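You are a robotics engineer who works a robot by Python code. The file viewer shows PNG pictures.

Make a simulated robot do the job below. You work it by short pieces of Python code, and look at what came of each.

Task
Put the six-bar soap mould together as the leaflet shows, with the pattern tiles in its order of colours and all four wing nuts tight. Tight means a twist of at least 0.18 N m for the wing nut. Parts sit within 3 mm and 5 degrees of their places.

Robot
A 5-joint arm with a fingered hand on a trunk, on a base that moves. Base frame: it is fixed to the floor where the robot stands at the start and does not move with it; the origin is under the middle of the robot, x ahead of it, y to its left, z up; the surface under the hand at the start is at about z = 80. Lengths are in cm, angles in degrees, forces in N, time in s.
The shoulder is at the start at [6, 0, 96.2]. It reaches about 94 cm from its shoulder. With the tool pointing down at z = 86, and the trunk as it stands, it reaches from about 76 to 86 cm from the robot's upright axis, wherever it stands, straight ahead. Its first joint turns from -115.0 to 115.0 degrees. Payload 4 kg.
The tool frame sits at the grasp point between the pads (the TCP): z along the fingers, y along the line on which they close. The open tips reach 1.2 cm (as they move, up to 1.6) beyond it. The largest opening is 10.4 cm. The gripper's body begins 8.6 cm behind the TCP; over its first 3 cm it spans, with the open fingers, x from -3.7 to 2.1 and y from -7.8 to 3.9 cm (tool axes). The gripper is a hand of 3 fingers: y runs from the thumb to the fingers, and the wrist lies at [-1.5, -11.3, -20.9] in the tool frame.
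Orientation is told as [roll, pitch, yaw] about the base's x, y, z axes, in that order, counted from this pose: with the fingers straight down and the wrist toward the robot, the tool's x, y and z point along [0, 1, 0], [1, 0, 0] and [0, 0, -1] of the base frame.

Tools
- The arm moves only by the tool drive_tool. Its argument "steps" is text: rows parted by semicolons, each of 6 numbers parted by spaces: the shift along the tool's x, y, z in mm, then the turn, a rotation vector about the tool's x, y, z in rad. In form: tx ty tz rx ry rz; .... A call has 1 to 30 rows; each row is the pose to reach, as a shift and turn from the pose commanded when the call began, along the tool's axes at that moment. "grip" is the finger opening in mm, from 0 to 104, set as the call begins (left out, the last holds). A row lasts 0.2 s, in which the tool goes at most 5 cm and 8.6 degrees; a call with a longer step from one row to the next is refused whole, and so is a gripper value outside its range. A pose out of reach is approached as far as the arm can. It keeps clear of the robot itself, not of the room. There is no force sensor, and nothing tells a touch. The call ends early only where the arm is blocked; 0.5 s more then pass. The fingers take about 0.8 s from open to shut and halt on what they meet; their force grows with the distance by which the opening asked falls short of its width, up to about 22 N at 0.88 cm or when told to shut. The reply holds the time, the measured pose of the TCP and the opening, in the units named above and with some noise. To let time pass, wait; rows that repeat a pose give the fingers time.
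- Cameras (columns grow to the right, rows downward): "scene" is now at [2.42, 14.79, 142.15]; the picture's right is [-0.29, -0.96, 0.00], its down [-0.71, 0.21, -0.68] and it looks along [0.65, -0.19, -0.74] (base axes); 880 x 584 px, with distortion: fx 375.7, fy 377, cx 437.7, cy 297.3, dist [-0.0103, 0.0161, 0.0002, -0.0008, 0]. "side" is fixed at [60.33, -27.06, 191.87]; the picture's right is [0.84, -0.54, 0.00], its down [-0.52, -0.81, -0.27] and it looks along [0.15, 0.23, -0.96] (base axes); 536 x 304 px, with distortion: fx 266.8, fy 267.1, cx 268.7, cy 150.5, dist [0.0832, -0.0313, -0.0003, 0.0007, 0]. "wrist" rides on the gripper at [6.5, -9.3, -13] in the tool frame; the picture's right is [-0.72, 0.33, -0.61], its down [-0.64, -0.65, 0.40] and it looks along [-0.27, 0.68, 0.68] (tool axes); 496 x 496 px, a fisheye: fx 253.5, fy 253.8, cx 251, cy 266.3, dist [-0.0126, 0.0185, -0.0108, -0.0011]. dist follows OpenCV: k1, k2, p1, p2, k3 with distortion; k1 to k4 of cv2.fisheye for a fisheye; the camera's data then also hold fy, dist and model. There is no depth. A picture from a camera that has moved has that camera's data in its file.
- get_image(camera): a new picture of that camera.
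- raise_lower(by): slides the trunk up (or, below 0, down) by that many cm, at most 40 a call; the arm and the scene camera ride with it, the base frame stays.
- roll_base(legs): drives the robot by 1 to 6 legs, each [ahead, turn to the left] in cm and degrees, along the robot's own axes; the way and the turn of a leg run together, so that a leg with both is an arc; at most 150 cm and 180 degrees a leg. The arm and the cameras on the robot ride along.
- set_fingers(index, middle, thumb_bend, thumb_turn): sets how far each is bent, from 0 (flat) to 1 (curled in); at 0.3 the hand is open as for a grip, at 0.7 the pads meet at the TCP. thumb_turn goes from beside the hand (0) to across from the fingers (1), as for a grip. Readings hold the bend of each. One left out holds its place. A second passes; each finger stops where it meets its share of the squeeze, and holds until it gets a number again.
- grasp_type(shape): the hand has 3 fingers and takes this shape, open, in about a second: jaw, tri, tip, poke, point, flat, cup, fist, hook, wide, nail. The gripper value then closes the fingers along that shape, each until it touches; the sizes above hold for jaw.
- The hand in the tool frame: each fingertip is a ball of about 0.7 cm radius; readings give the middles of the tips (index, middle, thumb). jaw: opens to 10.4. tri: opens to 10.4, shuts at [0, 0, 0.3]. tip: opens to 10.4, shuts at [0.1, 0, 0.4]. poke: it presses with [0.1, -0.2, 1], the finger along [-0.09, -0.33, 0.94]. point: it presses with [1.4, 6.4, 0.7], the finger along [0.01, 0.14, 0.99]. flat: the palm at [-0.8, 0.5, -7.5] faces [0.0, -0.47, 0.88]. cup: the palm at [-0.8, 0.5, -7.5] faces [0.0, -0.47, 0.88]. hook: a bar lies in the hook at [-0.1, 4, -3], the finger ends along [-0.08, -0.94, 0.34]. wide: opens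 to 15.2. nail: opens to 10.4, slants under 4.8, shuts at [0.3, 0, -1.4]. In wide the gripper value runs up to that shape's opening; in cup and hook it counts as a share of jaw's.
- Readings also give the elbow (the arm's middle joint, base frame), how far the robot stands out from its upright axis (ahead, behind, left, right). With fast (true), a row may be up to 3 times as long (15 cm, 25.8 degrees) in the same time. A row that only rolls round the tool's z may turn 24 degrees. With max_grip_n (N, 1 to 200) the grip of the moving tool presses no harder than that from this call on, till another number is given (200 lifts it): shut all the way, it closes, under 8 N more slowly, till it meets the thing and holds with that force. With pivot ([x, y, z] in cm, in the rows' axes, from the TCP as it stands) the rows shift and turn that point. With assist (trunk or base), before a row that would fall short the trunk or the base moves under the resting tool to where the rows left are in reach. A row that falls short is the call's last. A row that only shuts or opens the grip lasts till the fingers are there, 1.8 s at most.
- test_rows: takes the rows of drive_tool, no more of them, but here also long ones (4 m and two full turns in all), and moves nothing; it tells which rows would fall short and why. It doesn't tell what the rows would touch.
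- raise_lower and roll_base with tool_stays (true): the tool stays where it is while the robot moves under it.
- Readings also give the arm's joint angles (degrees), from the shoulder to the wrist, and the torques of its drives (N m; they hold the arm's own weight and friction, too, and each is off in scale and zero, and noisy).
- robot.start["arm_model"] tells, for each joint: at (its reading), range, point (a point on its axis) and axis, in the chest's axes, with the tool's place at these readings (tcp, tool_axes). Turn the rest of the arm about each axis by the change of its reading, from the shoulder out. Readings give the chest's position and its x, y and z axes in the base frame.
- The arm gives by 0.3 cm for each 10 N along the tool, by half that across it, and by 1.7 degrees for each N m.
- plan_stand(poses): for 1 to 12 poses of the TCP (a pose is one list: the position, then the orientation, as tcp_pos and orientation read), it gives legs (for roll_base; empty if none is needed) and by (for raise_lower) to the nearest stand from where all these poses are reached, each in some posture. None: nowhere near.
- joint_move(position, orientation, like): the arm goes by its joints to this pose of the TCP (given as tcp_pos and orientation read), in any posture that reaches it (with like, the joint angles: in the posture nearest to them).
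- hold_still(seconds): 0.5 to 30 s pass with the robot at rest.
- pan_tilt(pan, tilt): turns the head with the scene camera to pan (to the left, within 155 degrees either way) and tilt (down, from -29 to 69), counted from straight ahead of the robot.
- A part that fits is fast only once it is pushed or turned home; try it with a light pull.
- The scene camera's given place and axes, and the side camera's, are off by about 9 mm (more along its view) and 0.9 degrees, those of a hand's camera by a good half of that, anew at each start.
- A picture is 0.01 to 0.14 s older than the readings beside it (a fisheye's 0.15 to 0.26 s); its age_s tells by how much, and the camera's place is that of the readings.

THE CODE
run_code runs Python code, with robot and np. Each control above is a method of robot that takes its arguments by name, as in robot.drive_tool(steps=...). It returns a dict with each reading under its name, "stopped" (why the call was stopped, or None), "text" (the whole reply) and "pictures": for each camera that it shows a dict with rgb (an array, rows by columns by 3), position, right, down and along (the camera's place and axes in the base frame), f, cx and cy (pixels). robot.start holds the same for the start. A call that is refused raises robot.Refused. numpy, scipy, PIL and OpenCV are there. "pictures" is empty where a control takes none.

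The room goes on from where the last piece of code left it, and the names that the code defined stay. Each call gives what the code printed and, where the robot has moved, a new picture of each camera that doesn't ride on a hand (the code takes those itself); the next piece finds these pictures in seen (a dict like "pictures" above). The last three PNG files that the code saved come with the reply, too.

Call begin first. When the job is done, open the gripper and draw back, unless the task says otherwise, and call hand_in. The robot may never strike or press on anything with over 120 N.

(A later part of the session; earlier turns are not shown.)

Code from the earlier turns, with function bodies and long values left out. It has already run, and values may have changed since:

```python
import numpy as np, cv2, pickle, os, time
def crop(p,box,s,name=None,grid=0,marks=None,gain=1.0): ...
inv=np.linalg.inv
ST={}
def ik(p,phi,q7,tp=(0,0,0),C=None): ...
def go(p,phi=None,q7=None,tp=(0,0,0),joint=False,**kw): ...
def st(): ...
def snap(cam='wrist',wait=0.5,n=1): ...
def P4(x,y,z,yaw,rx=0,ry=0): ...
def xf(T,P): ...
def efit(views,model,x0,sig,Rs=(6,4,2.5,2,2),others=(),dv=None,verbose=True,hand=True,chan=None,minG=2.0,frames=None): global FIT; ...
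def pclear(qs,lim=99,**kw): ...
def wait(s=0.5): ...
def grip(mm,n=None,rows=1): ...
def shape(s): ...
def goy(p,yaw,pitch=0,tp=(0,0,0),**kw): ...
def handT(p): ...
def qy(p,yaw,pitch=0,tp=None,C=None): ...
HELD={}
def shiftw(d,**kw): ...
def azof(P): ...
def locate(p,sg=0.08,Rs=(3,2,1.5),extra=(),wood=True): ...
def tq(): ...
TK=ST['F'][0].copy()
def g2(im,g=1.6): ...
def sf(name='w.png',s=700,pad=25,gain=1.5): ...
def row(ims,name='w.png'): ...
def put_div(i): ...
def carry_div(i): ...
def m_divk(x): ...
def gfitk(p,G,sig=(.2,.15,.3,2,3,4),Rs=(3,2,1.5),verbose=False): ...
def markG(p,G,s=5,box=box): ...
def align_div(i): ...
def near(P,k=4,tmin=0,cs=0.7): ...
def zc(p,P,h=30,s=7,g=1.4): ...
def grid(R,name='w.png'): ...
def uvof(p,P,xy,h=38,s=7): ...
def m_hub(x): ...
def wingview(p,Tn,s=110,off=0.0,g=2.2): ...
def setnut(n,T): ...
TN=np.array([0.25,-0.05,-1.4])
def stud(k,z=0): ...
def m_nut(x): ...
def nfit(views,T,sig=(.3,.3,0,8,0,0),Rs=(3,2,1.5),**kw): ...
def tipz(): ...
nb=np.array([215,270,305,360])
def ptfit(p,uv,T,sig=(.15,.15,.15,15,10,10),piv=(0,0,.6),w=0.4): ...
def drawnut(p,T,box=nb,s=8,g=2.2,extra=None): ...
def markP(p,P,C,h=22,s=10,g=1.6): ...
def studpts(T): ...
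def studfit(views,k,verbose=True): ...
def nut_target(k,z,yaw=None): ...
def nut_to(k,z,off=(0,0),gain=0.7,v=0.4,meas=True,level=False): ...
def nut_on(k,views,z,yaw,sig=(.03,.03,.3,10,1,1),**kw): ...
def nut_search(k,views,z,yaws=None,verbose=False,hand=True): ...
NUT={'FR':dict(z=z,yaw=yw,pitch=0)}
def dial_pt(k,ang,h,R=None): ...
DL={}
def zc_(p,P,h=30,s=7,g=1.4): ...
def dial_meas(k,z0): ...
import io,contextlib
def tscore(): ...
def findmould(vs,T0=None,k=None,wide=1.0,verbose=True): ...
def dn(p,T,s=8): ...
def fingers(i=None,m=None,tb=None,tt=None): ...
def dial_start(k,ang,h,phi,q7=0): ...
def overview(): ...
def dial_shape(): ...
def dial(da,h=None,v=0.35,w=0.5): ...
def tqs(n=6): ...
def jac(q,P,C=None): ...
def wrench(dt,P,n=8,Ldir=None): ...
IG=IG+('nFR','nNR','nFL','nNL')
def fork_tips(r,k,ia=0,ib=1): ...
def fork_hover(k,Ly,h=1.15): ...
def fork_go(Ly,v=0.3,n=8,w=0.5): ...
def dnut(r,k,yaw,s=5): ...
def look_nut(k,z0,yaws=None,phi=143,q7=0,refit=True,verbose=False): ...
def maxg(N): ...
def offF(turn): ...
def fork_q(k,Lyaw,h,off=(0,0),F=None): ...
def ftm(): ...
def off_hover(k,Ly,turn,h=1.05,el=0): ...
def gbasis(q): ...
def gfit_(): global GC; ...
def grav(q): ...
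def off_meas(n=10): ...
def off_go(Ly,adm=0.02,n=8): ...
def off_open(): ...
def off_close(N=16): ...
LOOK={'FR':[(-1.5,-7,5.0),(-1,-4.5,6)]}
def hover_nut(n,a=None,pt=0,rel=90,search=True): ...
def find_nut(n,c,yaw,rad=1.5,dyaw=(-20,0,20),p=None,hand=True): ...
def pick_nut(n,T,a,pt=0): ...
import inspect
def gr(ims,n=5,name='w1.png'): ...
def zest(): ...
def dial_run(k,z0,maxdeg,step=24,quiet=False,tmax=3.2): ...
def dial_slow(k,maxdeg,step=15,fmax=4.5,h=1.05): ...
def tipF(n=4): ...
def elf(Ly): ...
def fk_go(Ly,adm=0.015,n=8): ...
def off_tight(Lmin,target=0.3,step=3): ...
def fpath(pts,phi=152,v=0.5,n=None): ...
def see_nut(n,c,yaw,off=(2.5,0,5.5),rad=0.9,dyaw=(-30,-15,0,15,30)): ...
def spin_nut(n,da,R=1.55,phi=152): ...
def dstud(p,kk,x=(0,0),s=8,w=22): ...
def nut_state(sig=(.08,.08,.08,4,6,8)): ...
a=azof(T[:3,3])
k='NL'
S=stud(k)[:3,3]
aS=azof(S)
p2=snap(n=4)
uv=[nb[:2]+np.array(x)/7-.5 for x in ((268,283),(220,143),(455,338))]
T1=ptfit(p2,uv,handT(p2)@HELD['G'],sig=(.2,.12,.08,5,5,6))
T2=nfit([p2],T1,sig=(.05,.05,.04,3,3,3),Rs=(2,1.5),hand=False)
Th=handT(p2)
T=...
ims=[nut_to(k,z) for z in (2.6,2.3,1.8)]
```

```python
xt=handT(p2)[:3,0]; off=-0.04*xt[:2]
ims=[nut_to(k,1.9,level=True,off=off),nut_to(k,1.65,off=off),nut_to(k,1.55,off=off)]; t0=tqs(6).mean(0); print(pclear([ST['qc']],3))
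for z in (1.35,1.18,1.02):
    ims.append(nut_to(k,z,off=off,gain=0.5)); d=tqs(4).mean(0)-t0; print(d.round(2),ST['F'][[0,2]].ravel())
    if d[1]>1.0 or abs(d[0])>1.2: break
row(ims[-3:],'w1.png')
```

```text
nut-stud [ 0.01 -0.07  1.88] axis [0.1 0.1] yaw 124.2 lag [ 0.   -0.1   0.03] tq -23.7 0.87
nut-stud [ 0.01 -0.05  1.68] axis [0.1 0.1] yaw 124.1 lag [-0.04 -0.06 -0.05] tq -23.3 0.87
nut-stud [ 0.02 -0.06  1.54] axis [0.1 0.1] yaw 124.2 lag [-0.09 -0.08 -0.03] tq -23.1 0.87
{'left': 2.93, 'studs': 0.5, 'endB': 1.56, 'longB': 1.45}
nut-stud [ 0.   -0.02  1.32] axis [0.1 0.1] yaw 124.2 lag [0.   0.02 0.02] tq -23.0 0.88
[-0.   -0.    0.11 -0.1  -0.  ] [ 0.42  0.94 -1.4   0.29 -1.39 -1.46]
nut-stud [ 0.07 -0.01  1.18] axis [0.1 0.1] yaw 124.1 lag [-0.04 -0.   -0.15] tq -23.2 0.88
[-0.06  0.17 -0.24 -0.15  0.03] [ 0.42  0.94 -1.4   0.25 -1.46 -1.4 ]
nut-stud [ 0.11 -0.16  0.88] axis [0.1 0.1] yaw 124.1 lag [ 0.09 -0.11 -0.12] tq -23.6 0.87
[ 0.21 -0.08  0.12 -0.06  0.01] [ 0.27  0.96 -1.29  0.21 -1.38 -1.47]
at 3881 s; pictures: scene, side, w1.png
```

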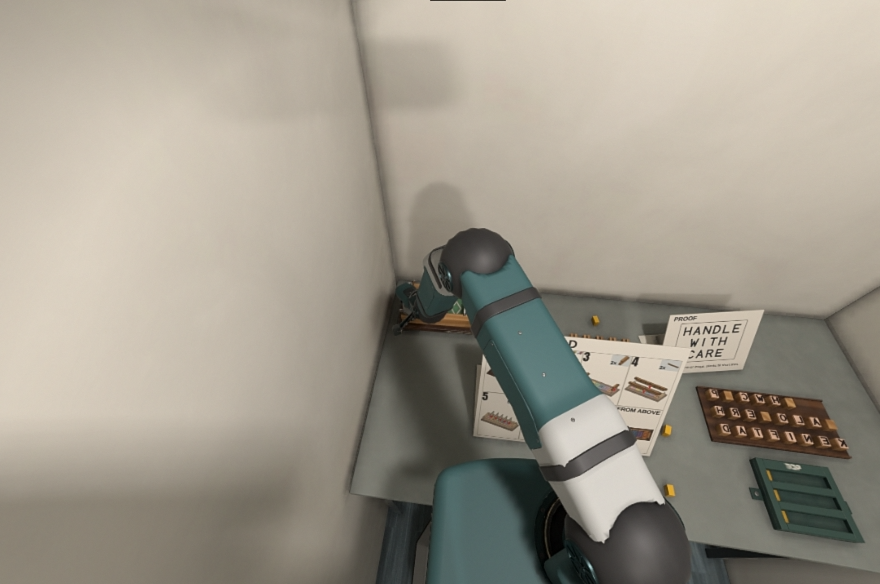

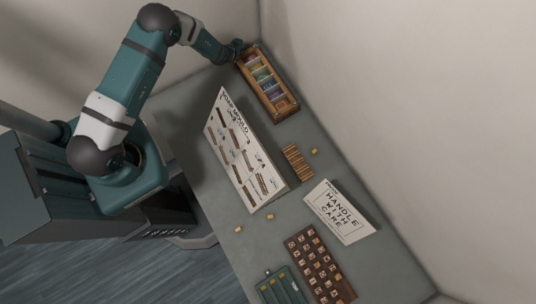

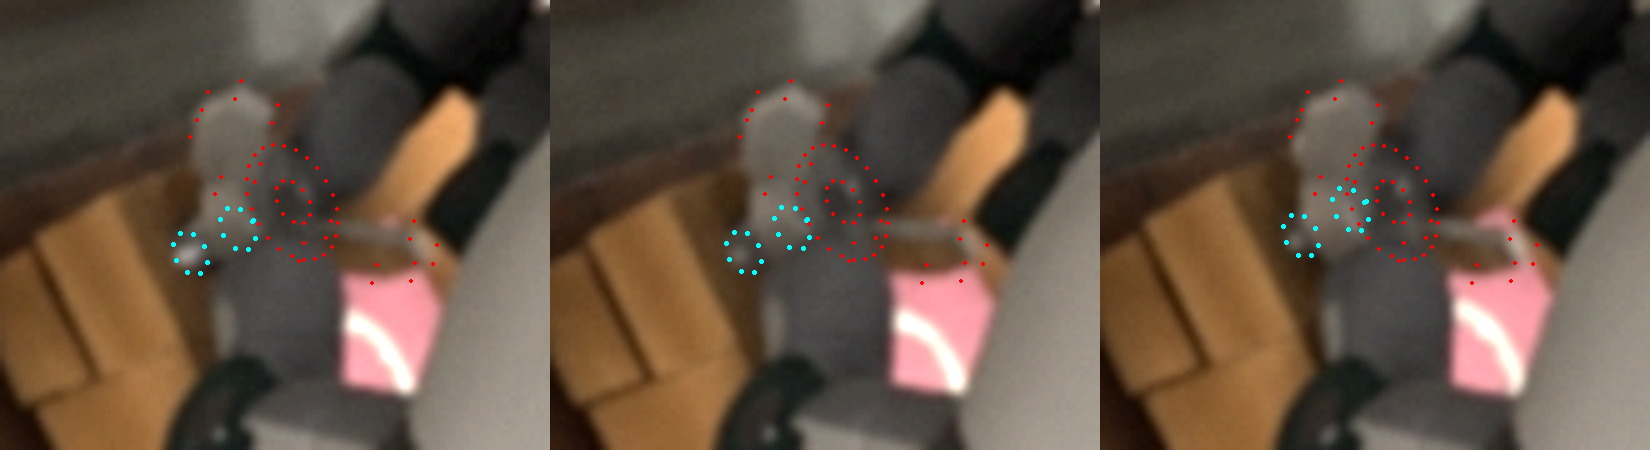

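```python
ims=[]
for z in (0.78,0.62):
    ims.append(nut_to(k,z,off=off,gain=0.4)); d=tqs(4).mean(0)-t0; print(d.round(2),ST['F'][[0,2]].ravel())
    if d[1]>1.3 or abs(d[0])>1.5: break
p=snap(n=4); row(ims+[g2(crop(p,nb,7),2.6)],'w1.png')
```

```text
nut-stud [-0.02 -0.05  0.87] axis [0.1 0. ] yaw 124.1 lag [-0.04 -0.09  0.02] tq -23.6 0.75
[-0.91 -0.05  0.   -0.01  0.06] [ 0.28  1.07 -1.36  0.21 -1.38 -1.47]
nut-stud [-0.    0.01  0.67] axis [0.1 0. ] yaw 124.1 lag [-0.09 -0.05 -0.04] tq -23.2 0.75
[-0.86  0.19  0.04 -0.01  0.06] [ 0.32  0.96 -1.27  0.23 -1.45 -1.48]
at 3888 s; pictures: scene, side, w1.png
```

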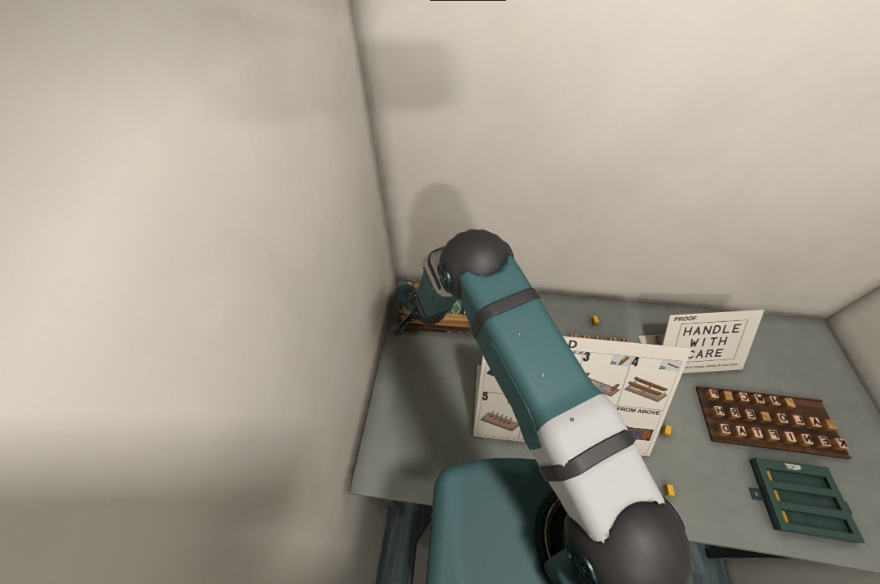

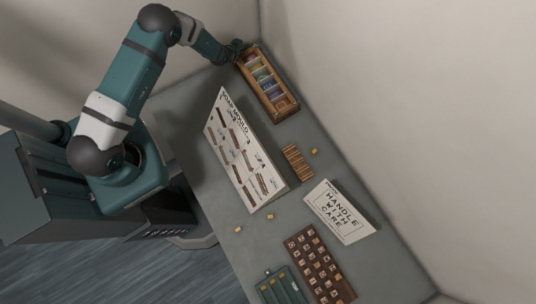

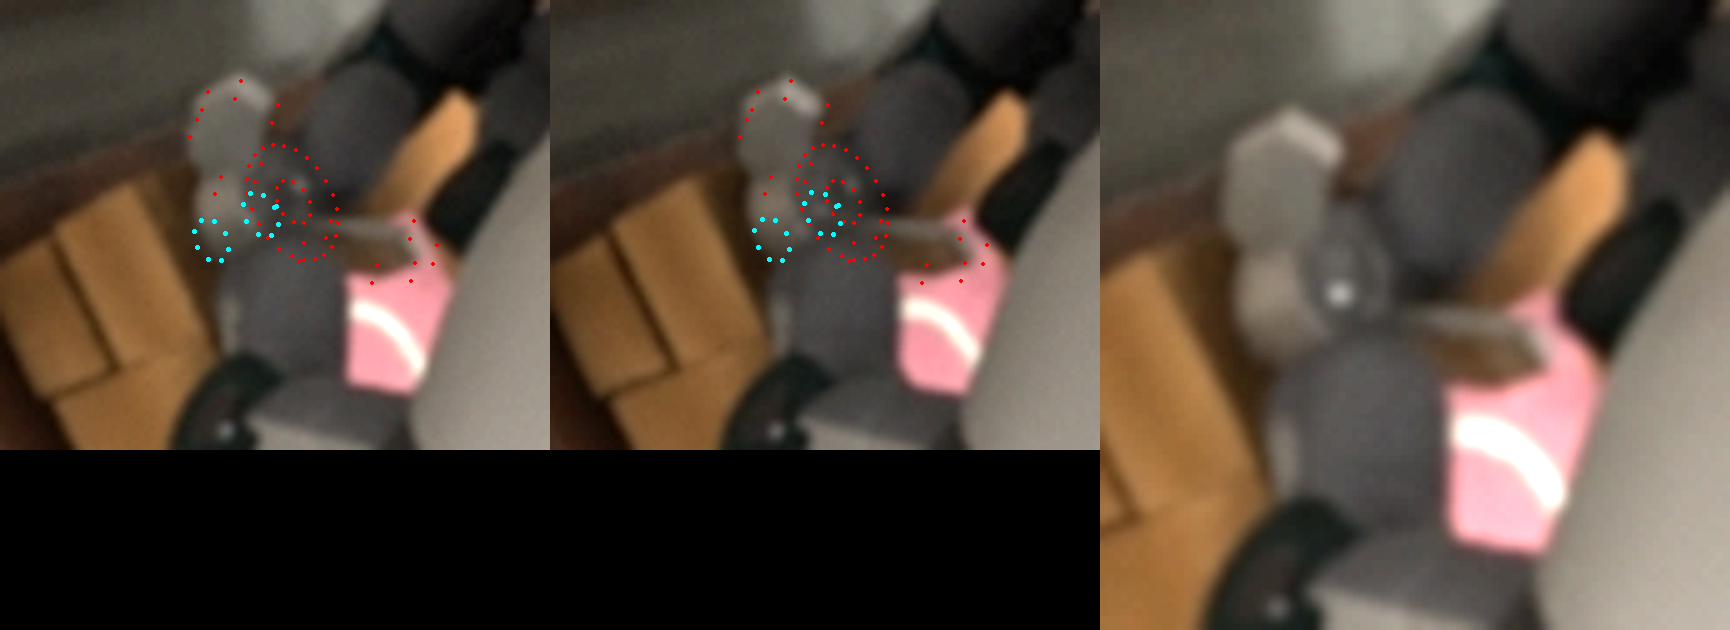

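```python
grip(27,200,rows=3); wait(0.5); HELD.clear()
shiftw([0,0,1.6],v=0.6,ign=IG+('studs',)); shiftw([-0.3,-0.6,2.4],v=1,ign=IG)
LOOK['NL']=[(-1,-6,5),(0,-3.5,5.5)]
z,y=look_nut(k,0.5,yaws=[105,120,135],phi=144)
go([86,35,97],150,0,TK,v=2); grip(104,200,rows=2); shape('point'); wait(1.5); tp=ST['F'][0].copy(); print(ST['F'].ravel())
for kk in ('NL','FL'):
    for phi in (148,152,156,160):
        qs=[ik(dial_pt(kk,a,1.05),phi,0,tp) for a in range(0,360,30)]; print(kk,phi,None if any(q is None for q in qs) else (qs[0].round(0),{a:b for a,b in pclear(qs,3).items() if a not in ('studs','n'+kk)}))
```

```text
mould moved [-0.08 -0.05  0.09] now [91.52 27.01  0.12] score 140 med 0.26
nut z 0.480 yaw 122.8 (to mould 122.6)
[ 1.32  5.86  0.29 -1.07 -0.67 -5.73  1.84  3.11 -2.61]
NL 148 (array([-29.,  64.,  95., -10.,   0.]), {'endB': 0.33, 'longB': 0.35, 'div0': 1.78})
NL 152 (array([-29.,  63.,  92.,  -3.,   0.]), {'endB': 0.33, 'longB': 0.35, 'div0': 1.92})
NL 156 (array([-29.,  64.,  88.,   4.,   0.]), {'endB': 0.33, 'longB': 0.35, 'div0': 2.07})
NL 160 (array([-29.,  64.,  85.,  11.,   0.]), {'endB': 0.33, 'longB': 0.35, 'div0': 2.23})
FL 148 (array([-26.,  72.,  73.,   3.,   0.]), {'endB': 0.33, 'longA': 0.35, 'div0': 1.57})
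FL 152 (array([-26.,  73.,  69.,  11.,   0.]), {'endB': 0.33, 'longA': 0.35, 'div0': 1.77})
FL 156 (array([-26.,  74.,  64.,  18.,   0.]), {'endB': 0.33, 'longA': 0.35, 'div0': 1.94})
FL 160 (array([-26.,  76.,  58.,  26.,   0.]), {'endB': 0.33, 'longA': 0.35, 'div0': 2.11})
at 3906 s; pictures: scene, side, w2.png
```

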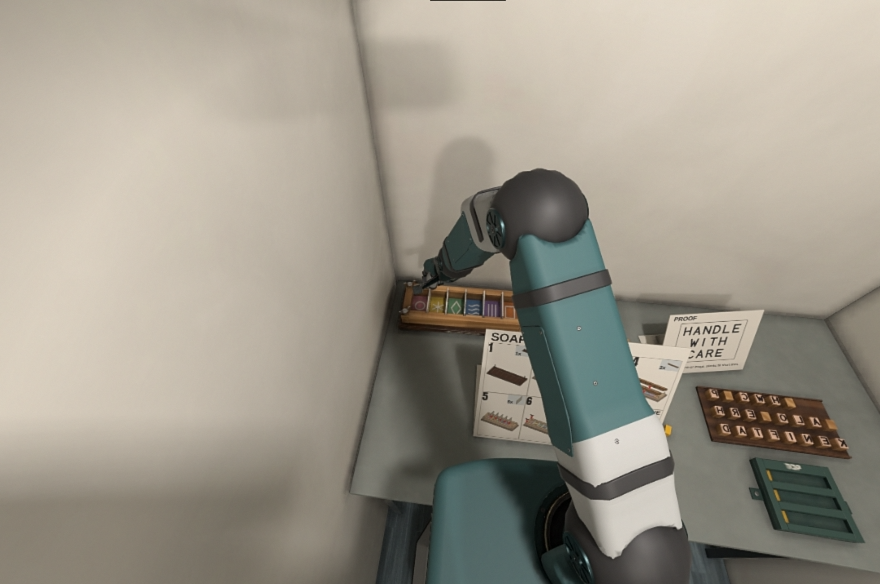

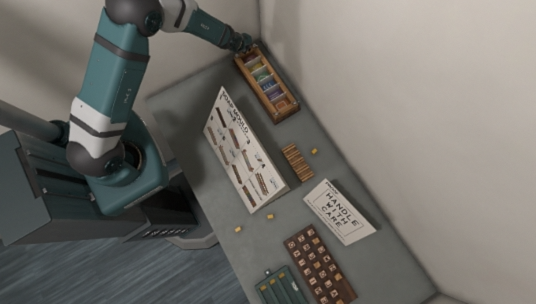

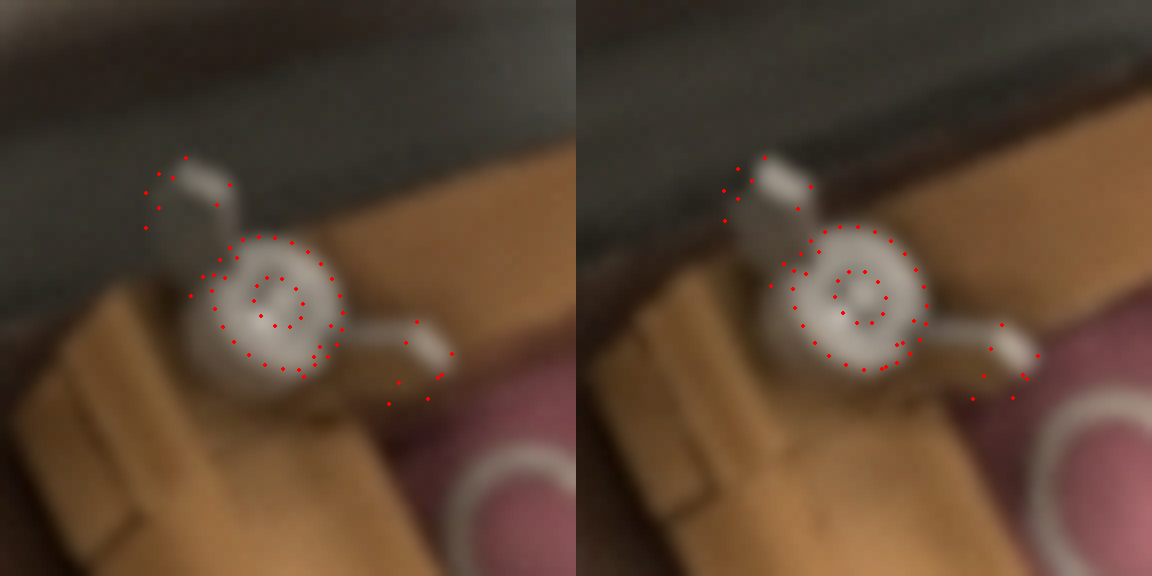

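```python
k='NL'; wait(1); tp=ST['F'][0].copy(); print(tp)
DL['am']=310
go(stud(k)[:3,3]+[0,-2,7],155,0,tp,v=1.5)
dial_start(k,123+180+62,0.45+1.05,155); A0=DL['ang']; print(DL['F0'],DL['t0'])
ims=dial_run(k,0.45,360); gr(ims)
```

```text
[1.32 5.86 0.29]
bias [-0.04 -0.05  0.01]
[1.32 5.86 0.29] [ -0.33 -23.27  -5.43  -0.38   0.14]
ang 341 lagang 14 R 1.88 h 1.77 dF [ 0.02  0.51 -0.28] dtq [ 0.5 -0.1 -0.1 -0.1] cam [-0.22  0.08  0.07] med 0.40
STOP [ 0.5 -0.1 -0.1 -0.1 -0. ]
at 3914 s; pictures: scene, side, w1.png
```

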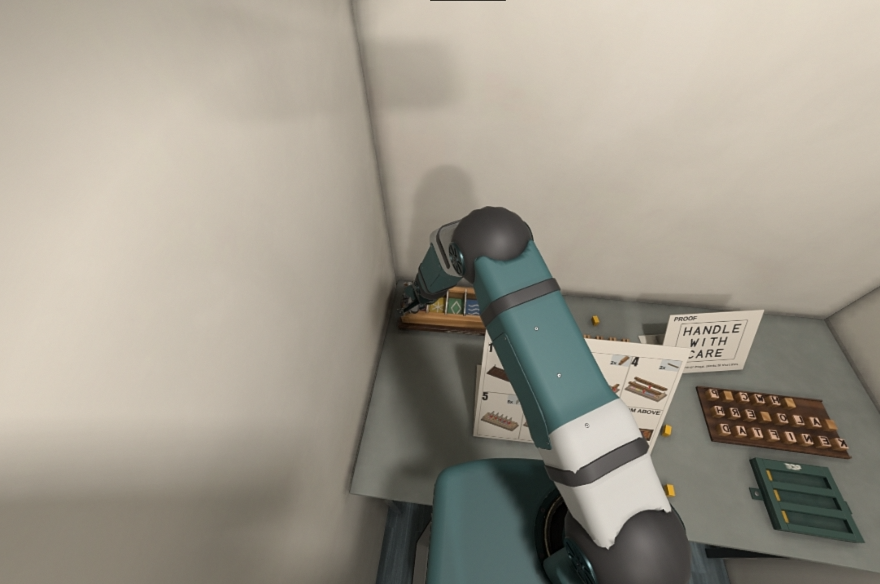

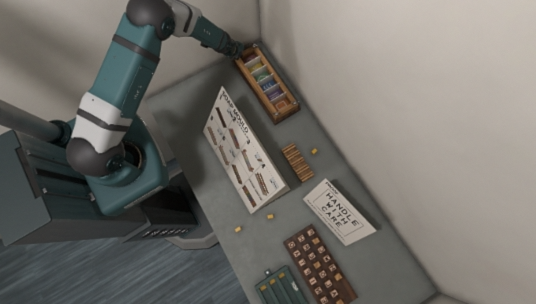

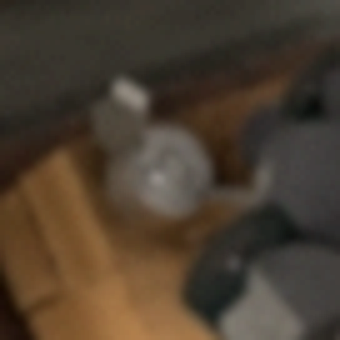

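```python
p=snap(n=3); r=locate(p,sg=0.12); print((r['position']-p['position']).round(2),np.median(np.abs(FIT['es'][0])),len(FIT['es'][0]),ST['F'][0]); sf(s=900,pad=10,gain=1.7)
row([dn(p,NUT[k]['T']),dn(r,NUT[k]['T'])],'w1.png')
```

```text
[-0.21  0.06  0.03] 0.4357443993646849 131 [ 1.39  6.28 -0.05]
at 3915 s; pictures: scene, side, w.png, w1.png
```

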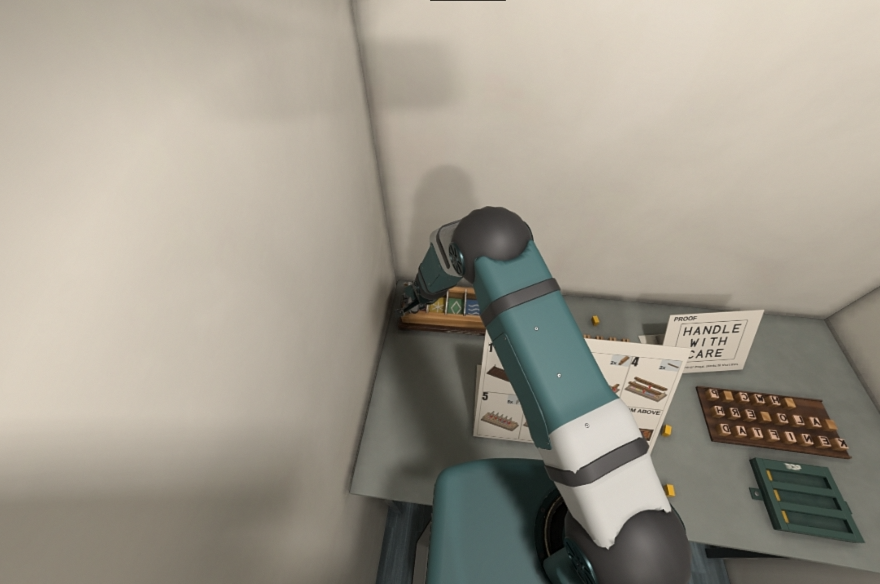

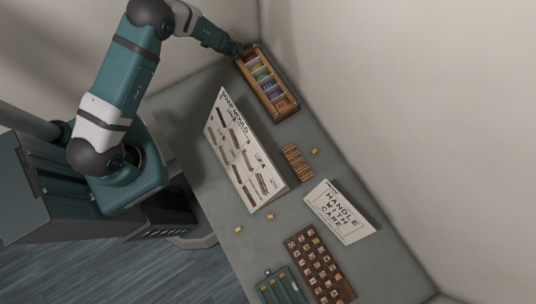

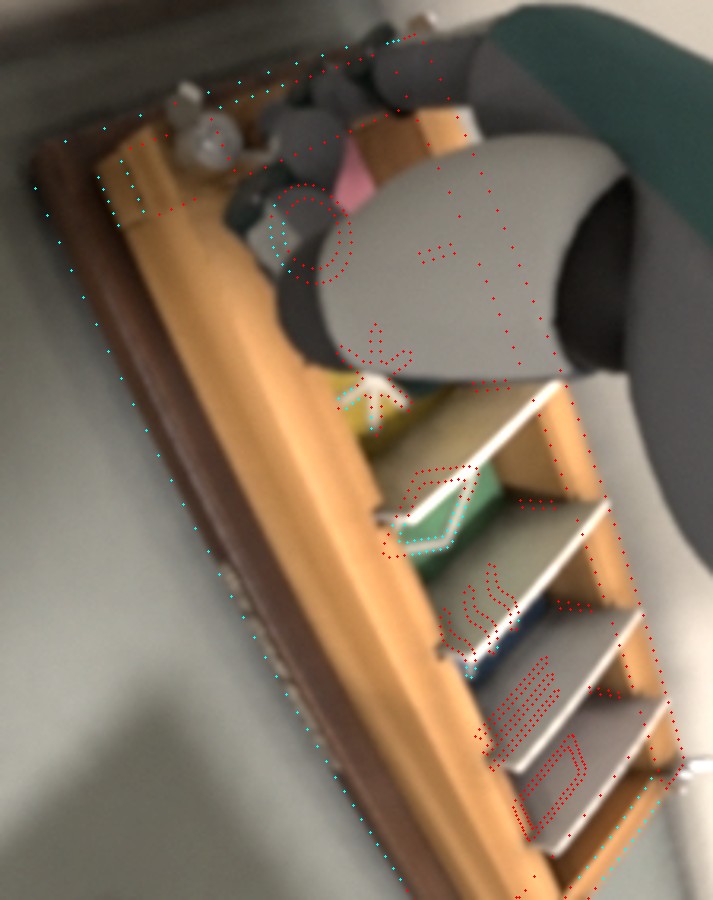

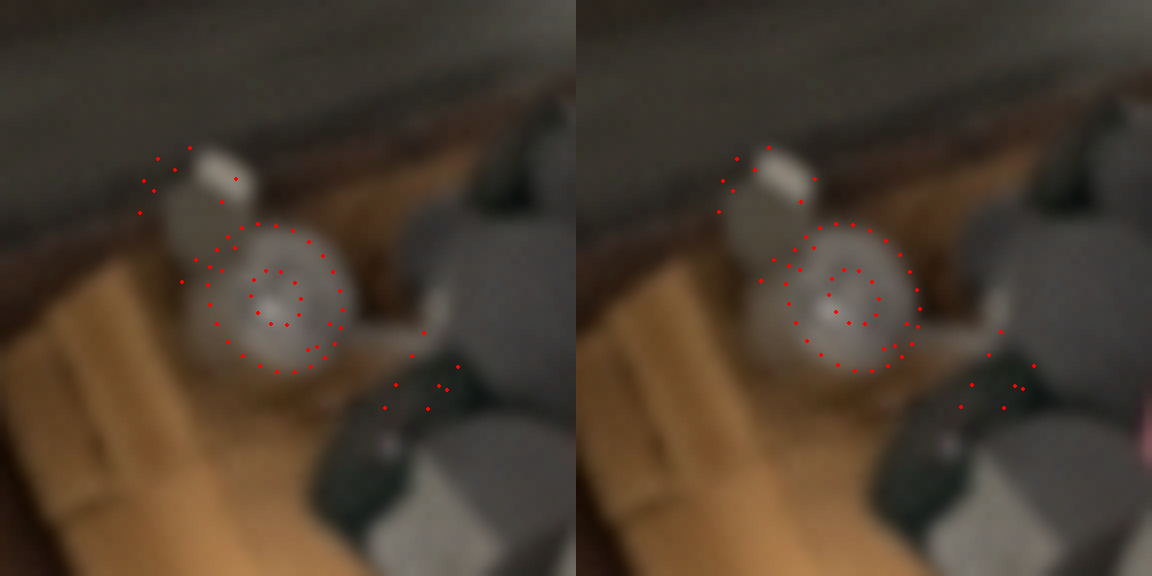

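```python
def dial_run(k,z0,maxdeg,step=24,quiet=False,tmax=3.4):
    a0=DL['ang']; log=[]; ims=[]; dcs=DL.setdefault('dcs',[])
    while a0-DL['ang']<maxdeg:
        zz=max(z0-0.1*(a0-DL['ang'])/360,0)
        with contextlib.redirect_stdout(io.StringIO()) as f: im=dial(step,h=zz+1.05)
        log.append(f.getvalue().strip()); ims.append(im)
        if not quiet: print(log[-1])
        if abs((DL['ang']%360)-(DL.get('am',300)))<=step/2: dial_meas(k,zz)
        ref=np.median(dcs[-8:],axis=0) if len(dcs)>1 else DL['dc']; dcs.append(DL['dc'].copy()); d=tq()-DL['t0']
        DL['b']=DL['b']+0.4*(np.median(dcs[-8:],axis=0)*[1,1,0.7]-DL['b'])
        if DL['al']>27 or np.hypot(*(DL['dc']-ref)[:2])>0.25 or DL['med']>0.65 or DL['R']>2.25 or np.linalg.norm(DL['dF'])>1.0 or abs(d[0])>tmax or abs(d[1])>tmax:
            print('STOP',d.round(1)); DL['stop']=True
            if quiet: print('\n'.join(log[-4:]))
            break
    else: DL['stop']=False
    DL['log']=log
    return ims
DL['dcs']=[DL['dc'].copy(),r['position']-p['position']]; DL['b']=np.array([-0.17,0.05,0.03]); DL['F0']=ST['F'][0].copy(); DL['tp']=ST['F'][0].copy()
ims=dial_run(k,0.45,360); gr(ims)
```

```text
ang 317 lagang -1 R 1.90 h 1.38 dF [-0.06  0.04  0.11] dtq [0.2 1.1 1.4 0.4] cam [-0.1   0.07  0.01] med 0.35
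   nut z 0.454 yaw 115.5 (finger lead 21)
ang 293 lagang -1 R 1.87 h 1.52 dF [-0.13 -0.09  0.02] dtq [0.2 0.8 0.8 0.4] cam [-0.14  0.    0.07] med 0.35
ang 269 lagang 7 R 1.64 h 1.39 dF [-0.02  0.04  0.09] dtq [-0.8  1.3  1.5  0.3] cam [-0.15 -0.03  0.04] med 0.32
ang 245 lagang 1 R 1.73 h 1.54 dF [-0.03 -0.13  0.08] dtq [0.5 0.8 1.1 0.1] cam [-0.15  0.04  0.11] med 0.35
ang 221 lagang 13 R 1.63 h 1.54 dF [-0.05 -0.07  0.05] dtq [-1.2  0.6 -0.   0. ] cam [-0.19  0.01  0.08] med 0.34
ang 197 lagang 19 R 1.51 h 1.38 dF [0.01 0.01 0.1 ] dtq [-1.5  1.   0.5 -0.1] cam [-0.19 -0.05  0.1 ] med 0.45
ang 173 lagang 0 R 1.64 h 1.44 dF [ 0.15 -0.04  0.03] dtq [-0.1 -0.9 -0.8 -0.5] cam [-0.22  0.05  0.07] med 0.38
ang 149 lagang 10 R 1.45 h 1.39 dF [-0.1  -0.06  0.07] dtq [-0.2 -0.8 -1.8 -0.9] cam [-0.23  0.08  0.08] med 0.42
ang 125 lagang -13 R 1.66 h 1.49 dF [ 0.03  0.29 -0.06] dtq [ 1.4 -0.7 -0.1 -0.2] cam [-0.18  0.12  0.12] med 0.26
ang 101 lagang 13 R 1.60 h 1.45 dF [ 0.05 -0.07  0.04] dtq [ 1.2 -0.2 -1.6 -0.4] cam [-0.23  0.13  0.02] med 0.35
ang 77 lagang 6 R 1.43 h 1.37 dF [-0.02 -0.08  0.12] dtq [ 2.3 -0.8 -0.2 -0.3] cam [-0.24  0.08  0.02] med 0.36
ang 53 lagang 2 R 1.60 h 1.48 dF [ 0.05 -0.01  0.03] dtq [ 1.8 -0.3  0.4  0. ] cam [-0.23  0.09  0.12] med 0.40
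ang 29 lagang -5 R 1.65 h 1.43 dF [-0.08 -0.04 -0.01] dtq [ 1.8  1.  -0.3  0.2] cam [-0.23  0.1   0.11] med 0.35
ang 5 lagang 2 R 1.68 h 1.36 dF [-0.03  0.06  0.  ] dtq [0.5 1.  0.3 0.2] cam [-0.1   0.03  0.1 ] med 0.35
ang -19 lagang -2 R 1.73 h 1.26 dF [ 0.01 -0.07  0.04] dtq [1.2 1.1 0.8 0.5] cam [-0.04  0.03  0.02] med 0.44
at 3939 s; pictures: scene, side, w1.png
```

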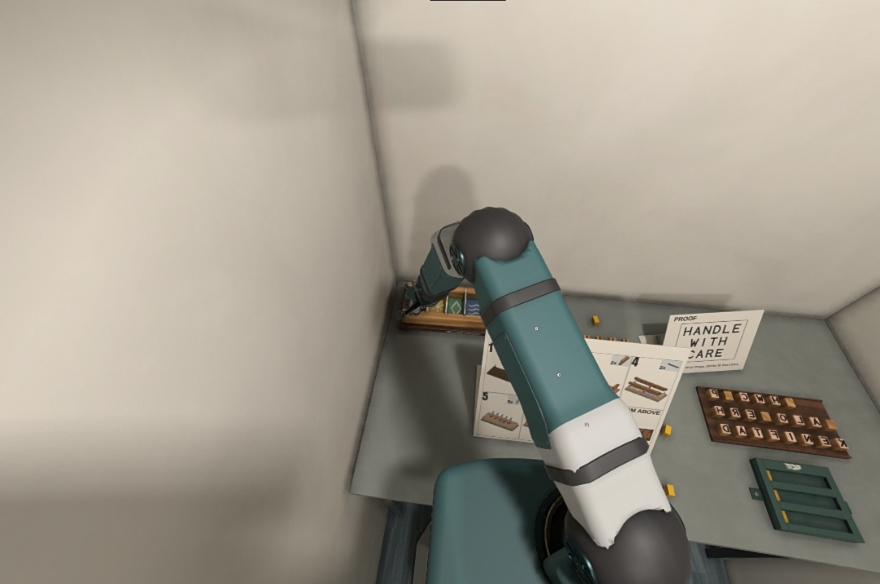

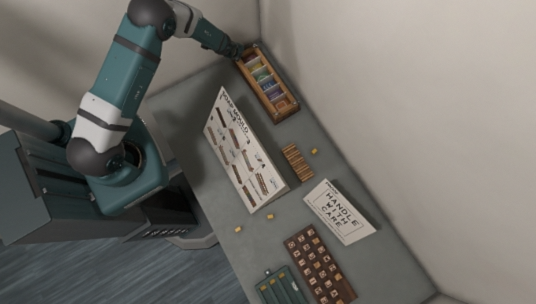

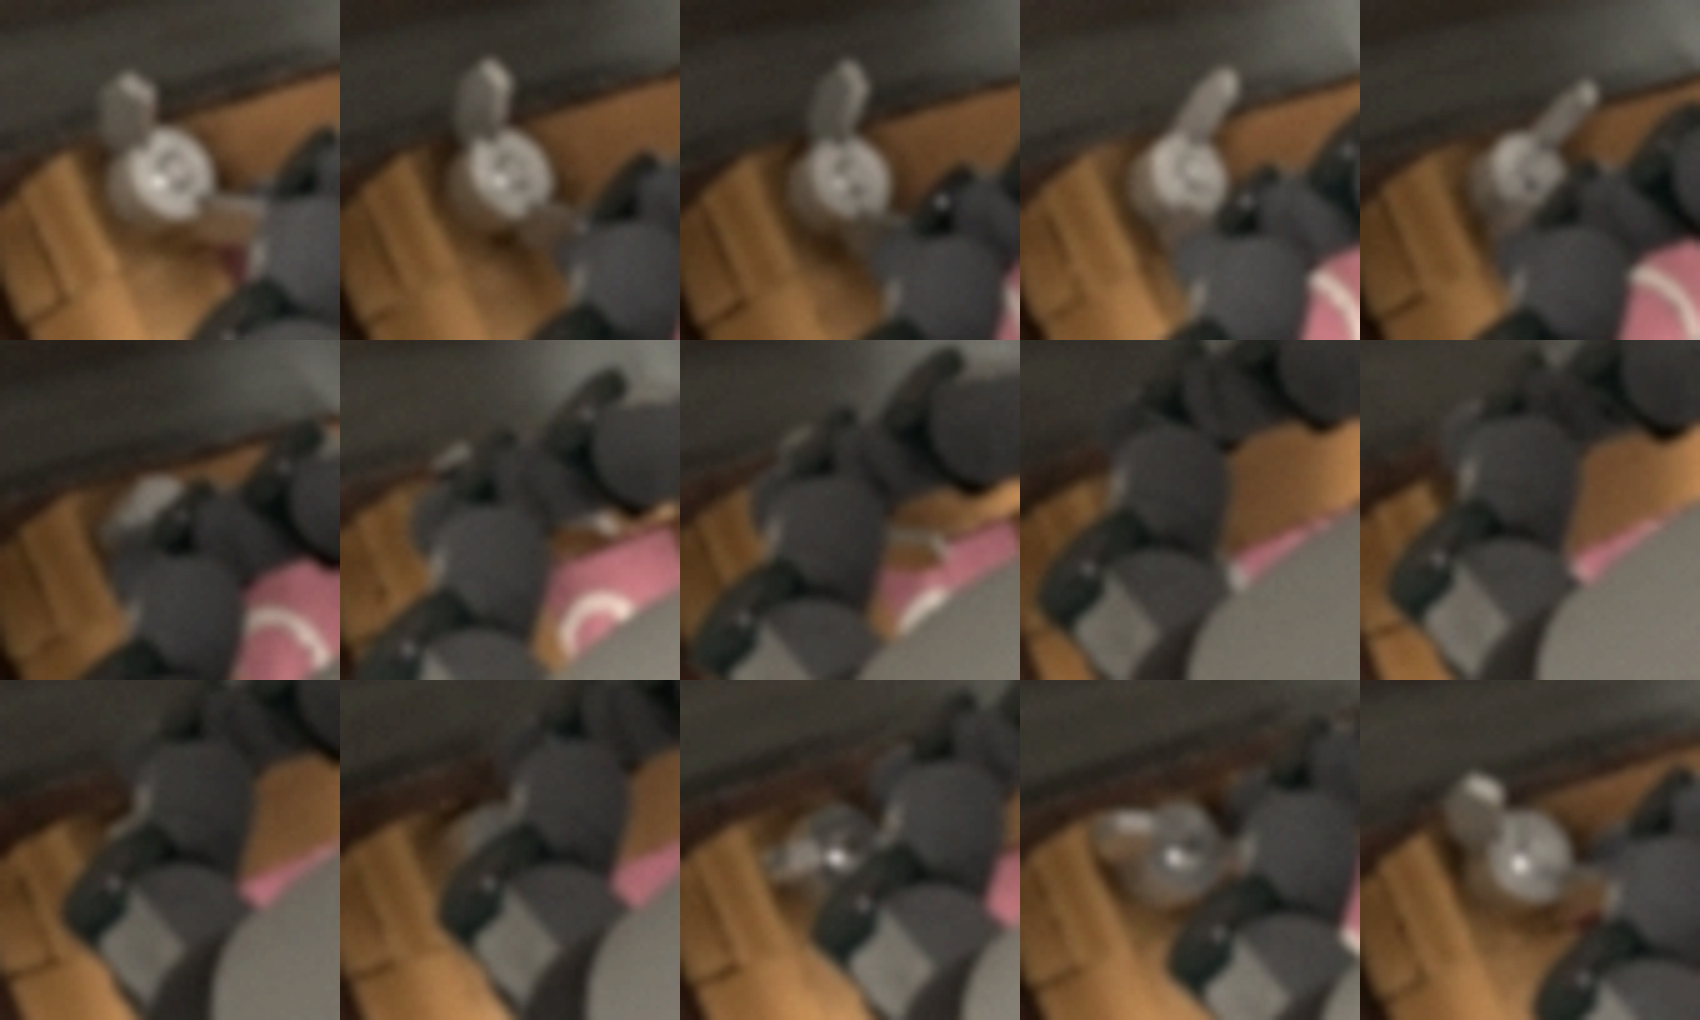

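```python
DL['am']=325
ims=dial_run(k,0.35,984,quiet=True); print(DL['ang'],DL['stop']); print('\n'.join(DL['log'][-5:]))
if not DL['stop']:
    ims+=dial_slow(k,400,fmax=4.2); print(DL['ang'],DL['stop'])
gr(ims[-10:])
```

```text
nut z 0.294 yaw 113.8 (finger lead 23)
   nut z 0.196 yaw 112.9 (finger lead 31)
STOP [-0.2 -0.6 -2.5 -0.8  0.1]
ang -499 lagang 14 R 1.68 h 1.26 dF [-0.08 -0.07  0.11] dtq [-1.4  0.6  0.2 -0.2] cam [-0.1  -0.04  0.05] med 0.32
ang -523 lagang 16 R 1.53 h 1.33 dF [ 0.05 -0.01  0.  ] dtq [-1.8  0.4  0.1 -0.2] cam [-0.17 -0.04  0.02] med 0.46
ang -547 lagang 16 R 1.48 h 1.21 dF [ 0.03 -0.08  0.  ] dtq [-0.9  0.6 -0.4 -0.4] cam [-0.2  -0.04  0.06] med 0.49
ang -571 lagang 27 R 1.28 h 0.91 dF [-0.09 -0.04  0.06] dtq [-0.2 -0.6 -2.5 -0.8] cam [-0.04 -0.29 -0.06] med 0.50
-571 True
ang -475 lagang 10 R 1.89 h 1.18 dF [-0.08 -0.07  0.11] dtq [-0.4  1.3  0.7  0.4] cam [-0.15 -0.04  0.02] med 0.39
ang -499 lagang 14 R 1.68 h 1.26 dF [-0.08 -0.07  0.11] dtq [-1.4  0.6  0.2 -0.2] cam [-0.1  -0.04  0.05] med 0.32
ang -523 lagang 16 R 1.53 h 1.33 dF [ 0.05 -0.01  0.  ] dtq [-1.8  0.4  0.1 -0.2] cam [-0.17 -0.04  0.02] med 0.46
ang -547 lagang 16 R 1.48 h 1.21 dF [ 0.03 -0.08  0.  ] dtq [-0.9  0.6 -0.4 -0.4] cam [-0.2  -0.04  0.06] med 0.49
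ang -571 lagang 27 R 1.28 h 0.91 dF [-0.09 -0.04  0.06] dtq [-0.2 -0.6 -2.5 -0.8] cam [-0.04 -0.29 -0.06] med 0.50
at 3975 s; pictures: scene, side, w1.png
```

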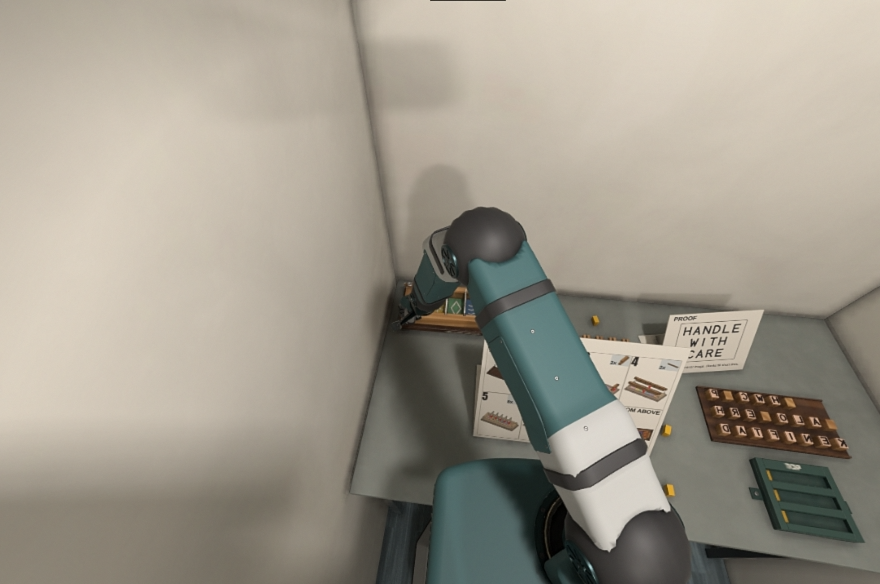

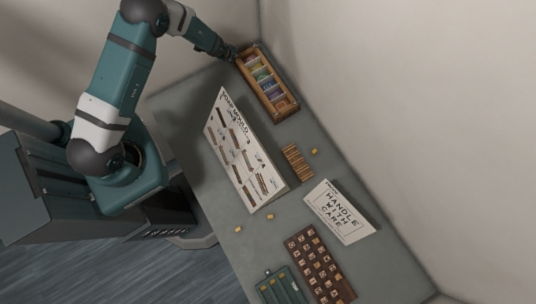

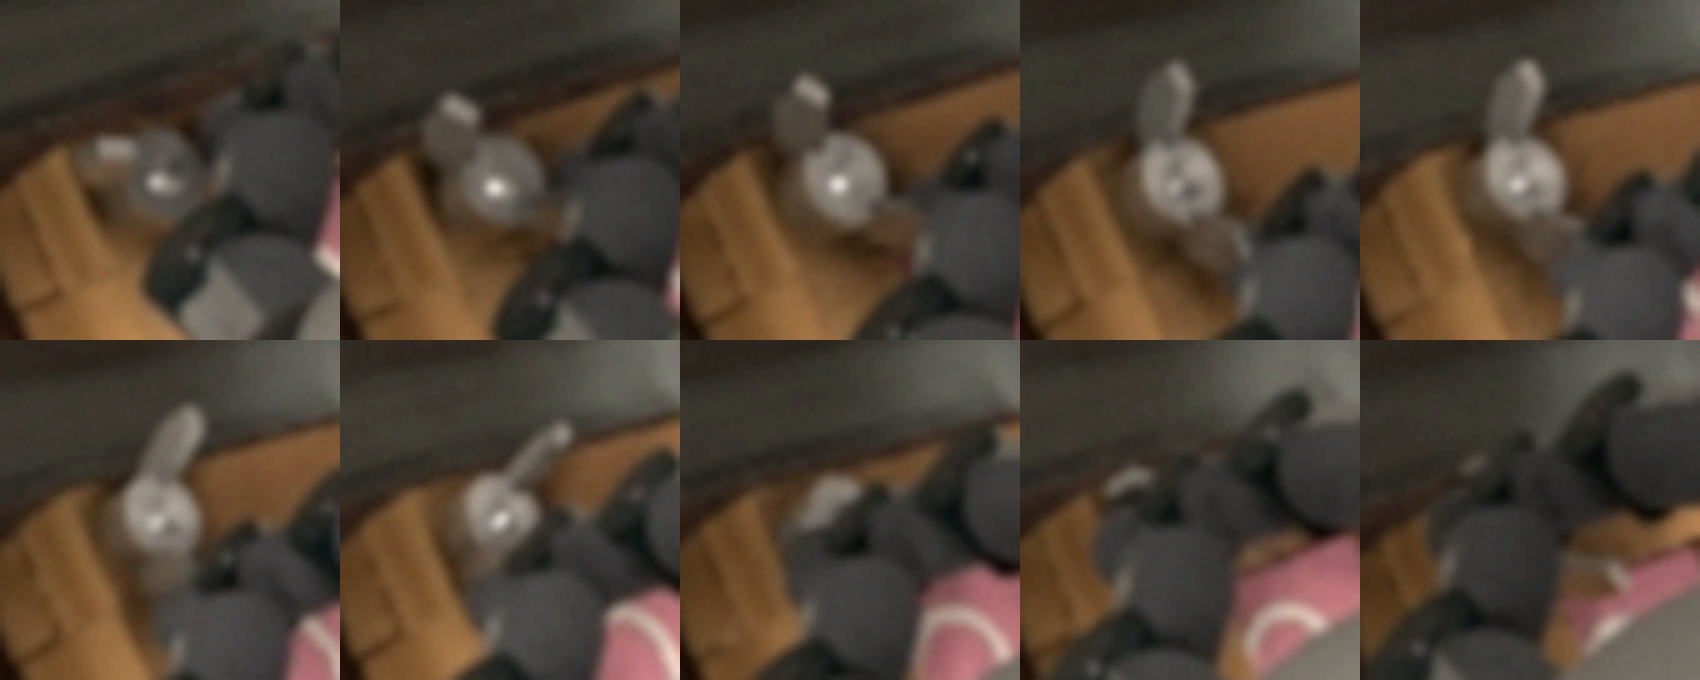

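```python
DL['dcs'].pop()
ims=dial_run(k,0.2,432); print(DL['ang'],DL['stop'])
gr(ims[-10:])
```

```text
ang -595 lagang -5 R 1.59 h 1.38 dF [ 0.    0.09 -0.1 ] dtq [ 1.9 -0.2  0.1 -0.2] cam [-0.24  0.1   0.11] med 0.34
ang -619 lagang 6 R 1.53 h 1.20 dF [-0.08  0.    0.14] dtq [ 1.4  0.4 -0.5 -0.1] cam [-0.21  0.17  0.12] med 0.36
ang -643 lagang 7 R 1.54 h 1.29 dF [-0.05  0.06  0.08] dtq [ 2.5 -0.2 -0.5 -0.2] cam [-0.26  0.14  0.09] med 0.45
ang -667 lagang 10 R 1.42 h 1.42 dF [-0.03 -0.04  0.02] dtq [ 2.5 -0.2 -0.5 -0.2] cam [-0.2   0.09  0.08] med 0.39
ang -691 lagang 5 R 1.57 h 1.32 dF [-0.1   0.08  0.07] dtq [1.9 0.3 0.6 0.2] cam [-0.22  0.1   0.11] med 0.29
ang -715 lagang 3 R 1.42 h 1.31 dF [-0.05 -0.06  0.1 ] dtq [2.1 0.4 1.6 0.4] cam [-0.17  0.07  0.12] med 0.38
ang -739 lagang 8 R 1.61 h 1.29 dF [0.01 0.15 0.02] dtq [1.4 1.5 1.2 0.6] cam [-0.11  0.03  0.12] med 0.35
ang -763 lagang -5 R 1.77 h 1.16 dF [-0.1   0.02  0.01] dtq [0.4 1.1 1.6 0.6] cam [-0.09  0.05 -0.02] med 0.33
   nut z 0.115 yaw 106.0 (finger lead 26)
ang -787 lagang -2 R 1.77 h 1.04 dF [-0.12 -0.06  0.04] dtq [0.7 1.9 2.  0.5] cam [-0.12 -0.03  0.04] med 0.32
ang -811 lagang -0 R 1.74 h 0.99 dF [-0.02 -0.17  0.09] dtq [-0.2  1.2  1.3  0.5] cam [-0.11 -0.02  0.08] med 0.39
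ang -835 lagang 10 R 1.57 h 1.00 dF [0.05 0.02 0.11] dtq [-1.1  1.4  0.8  0.3] cam [-0.14  0.05  0.06] med 0.37
ang -859 lagang 14 R 1.73 h 1.01 dF [-0.11 -0.04  0.23] dtq [0.1 1.4 0.  0.2] cam [-0.16  0.01  0.04] med 0.43
ang -883 lagang 21 R 1.63 h 1.07 dF [-0.14 -0.07  0.14] dtq [-2.2 -1.9 -0.6 -0.3] cam [-0.17  0.05  0.06] med 0.46
ang -907 lagang 7 R 1.50 h 1.02 dF [0.19 0.02 0.08] dtq [-1.4 -0.3 -1.4 -0.7] cam [-0.09 -0.12  0.  ] med 0.42
ang -931 lagang 28 R 1.43 h 1.09 dF [-0.02 -0.16  0.04] dtq [ 0.1 -1.  -2.  -0.8] cam [-0.15 -0.24 -0.03] med 0.48
STOP [ 0.1 -1.  -2.  -0.8  0.1]
-931 True
at 3998 s; pictures: scene, side, w1.png
```

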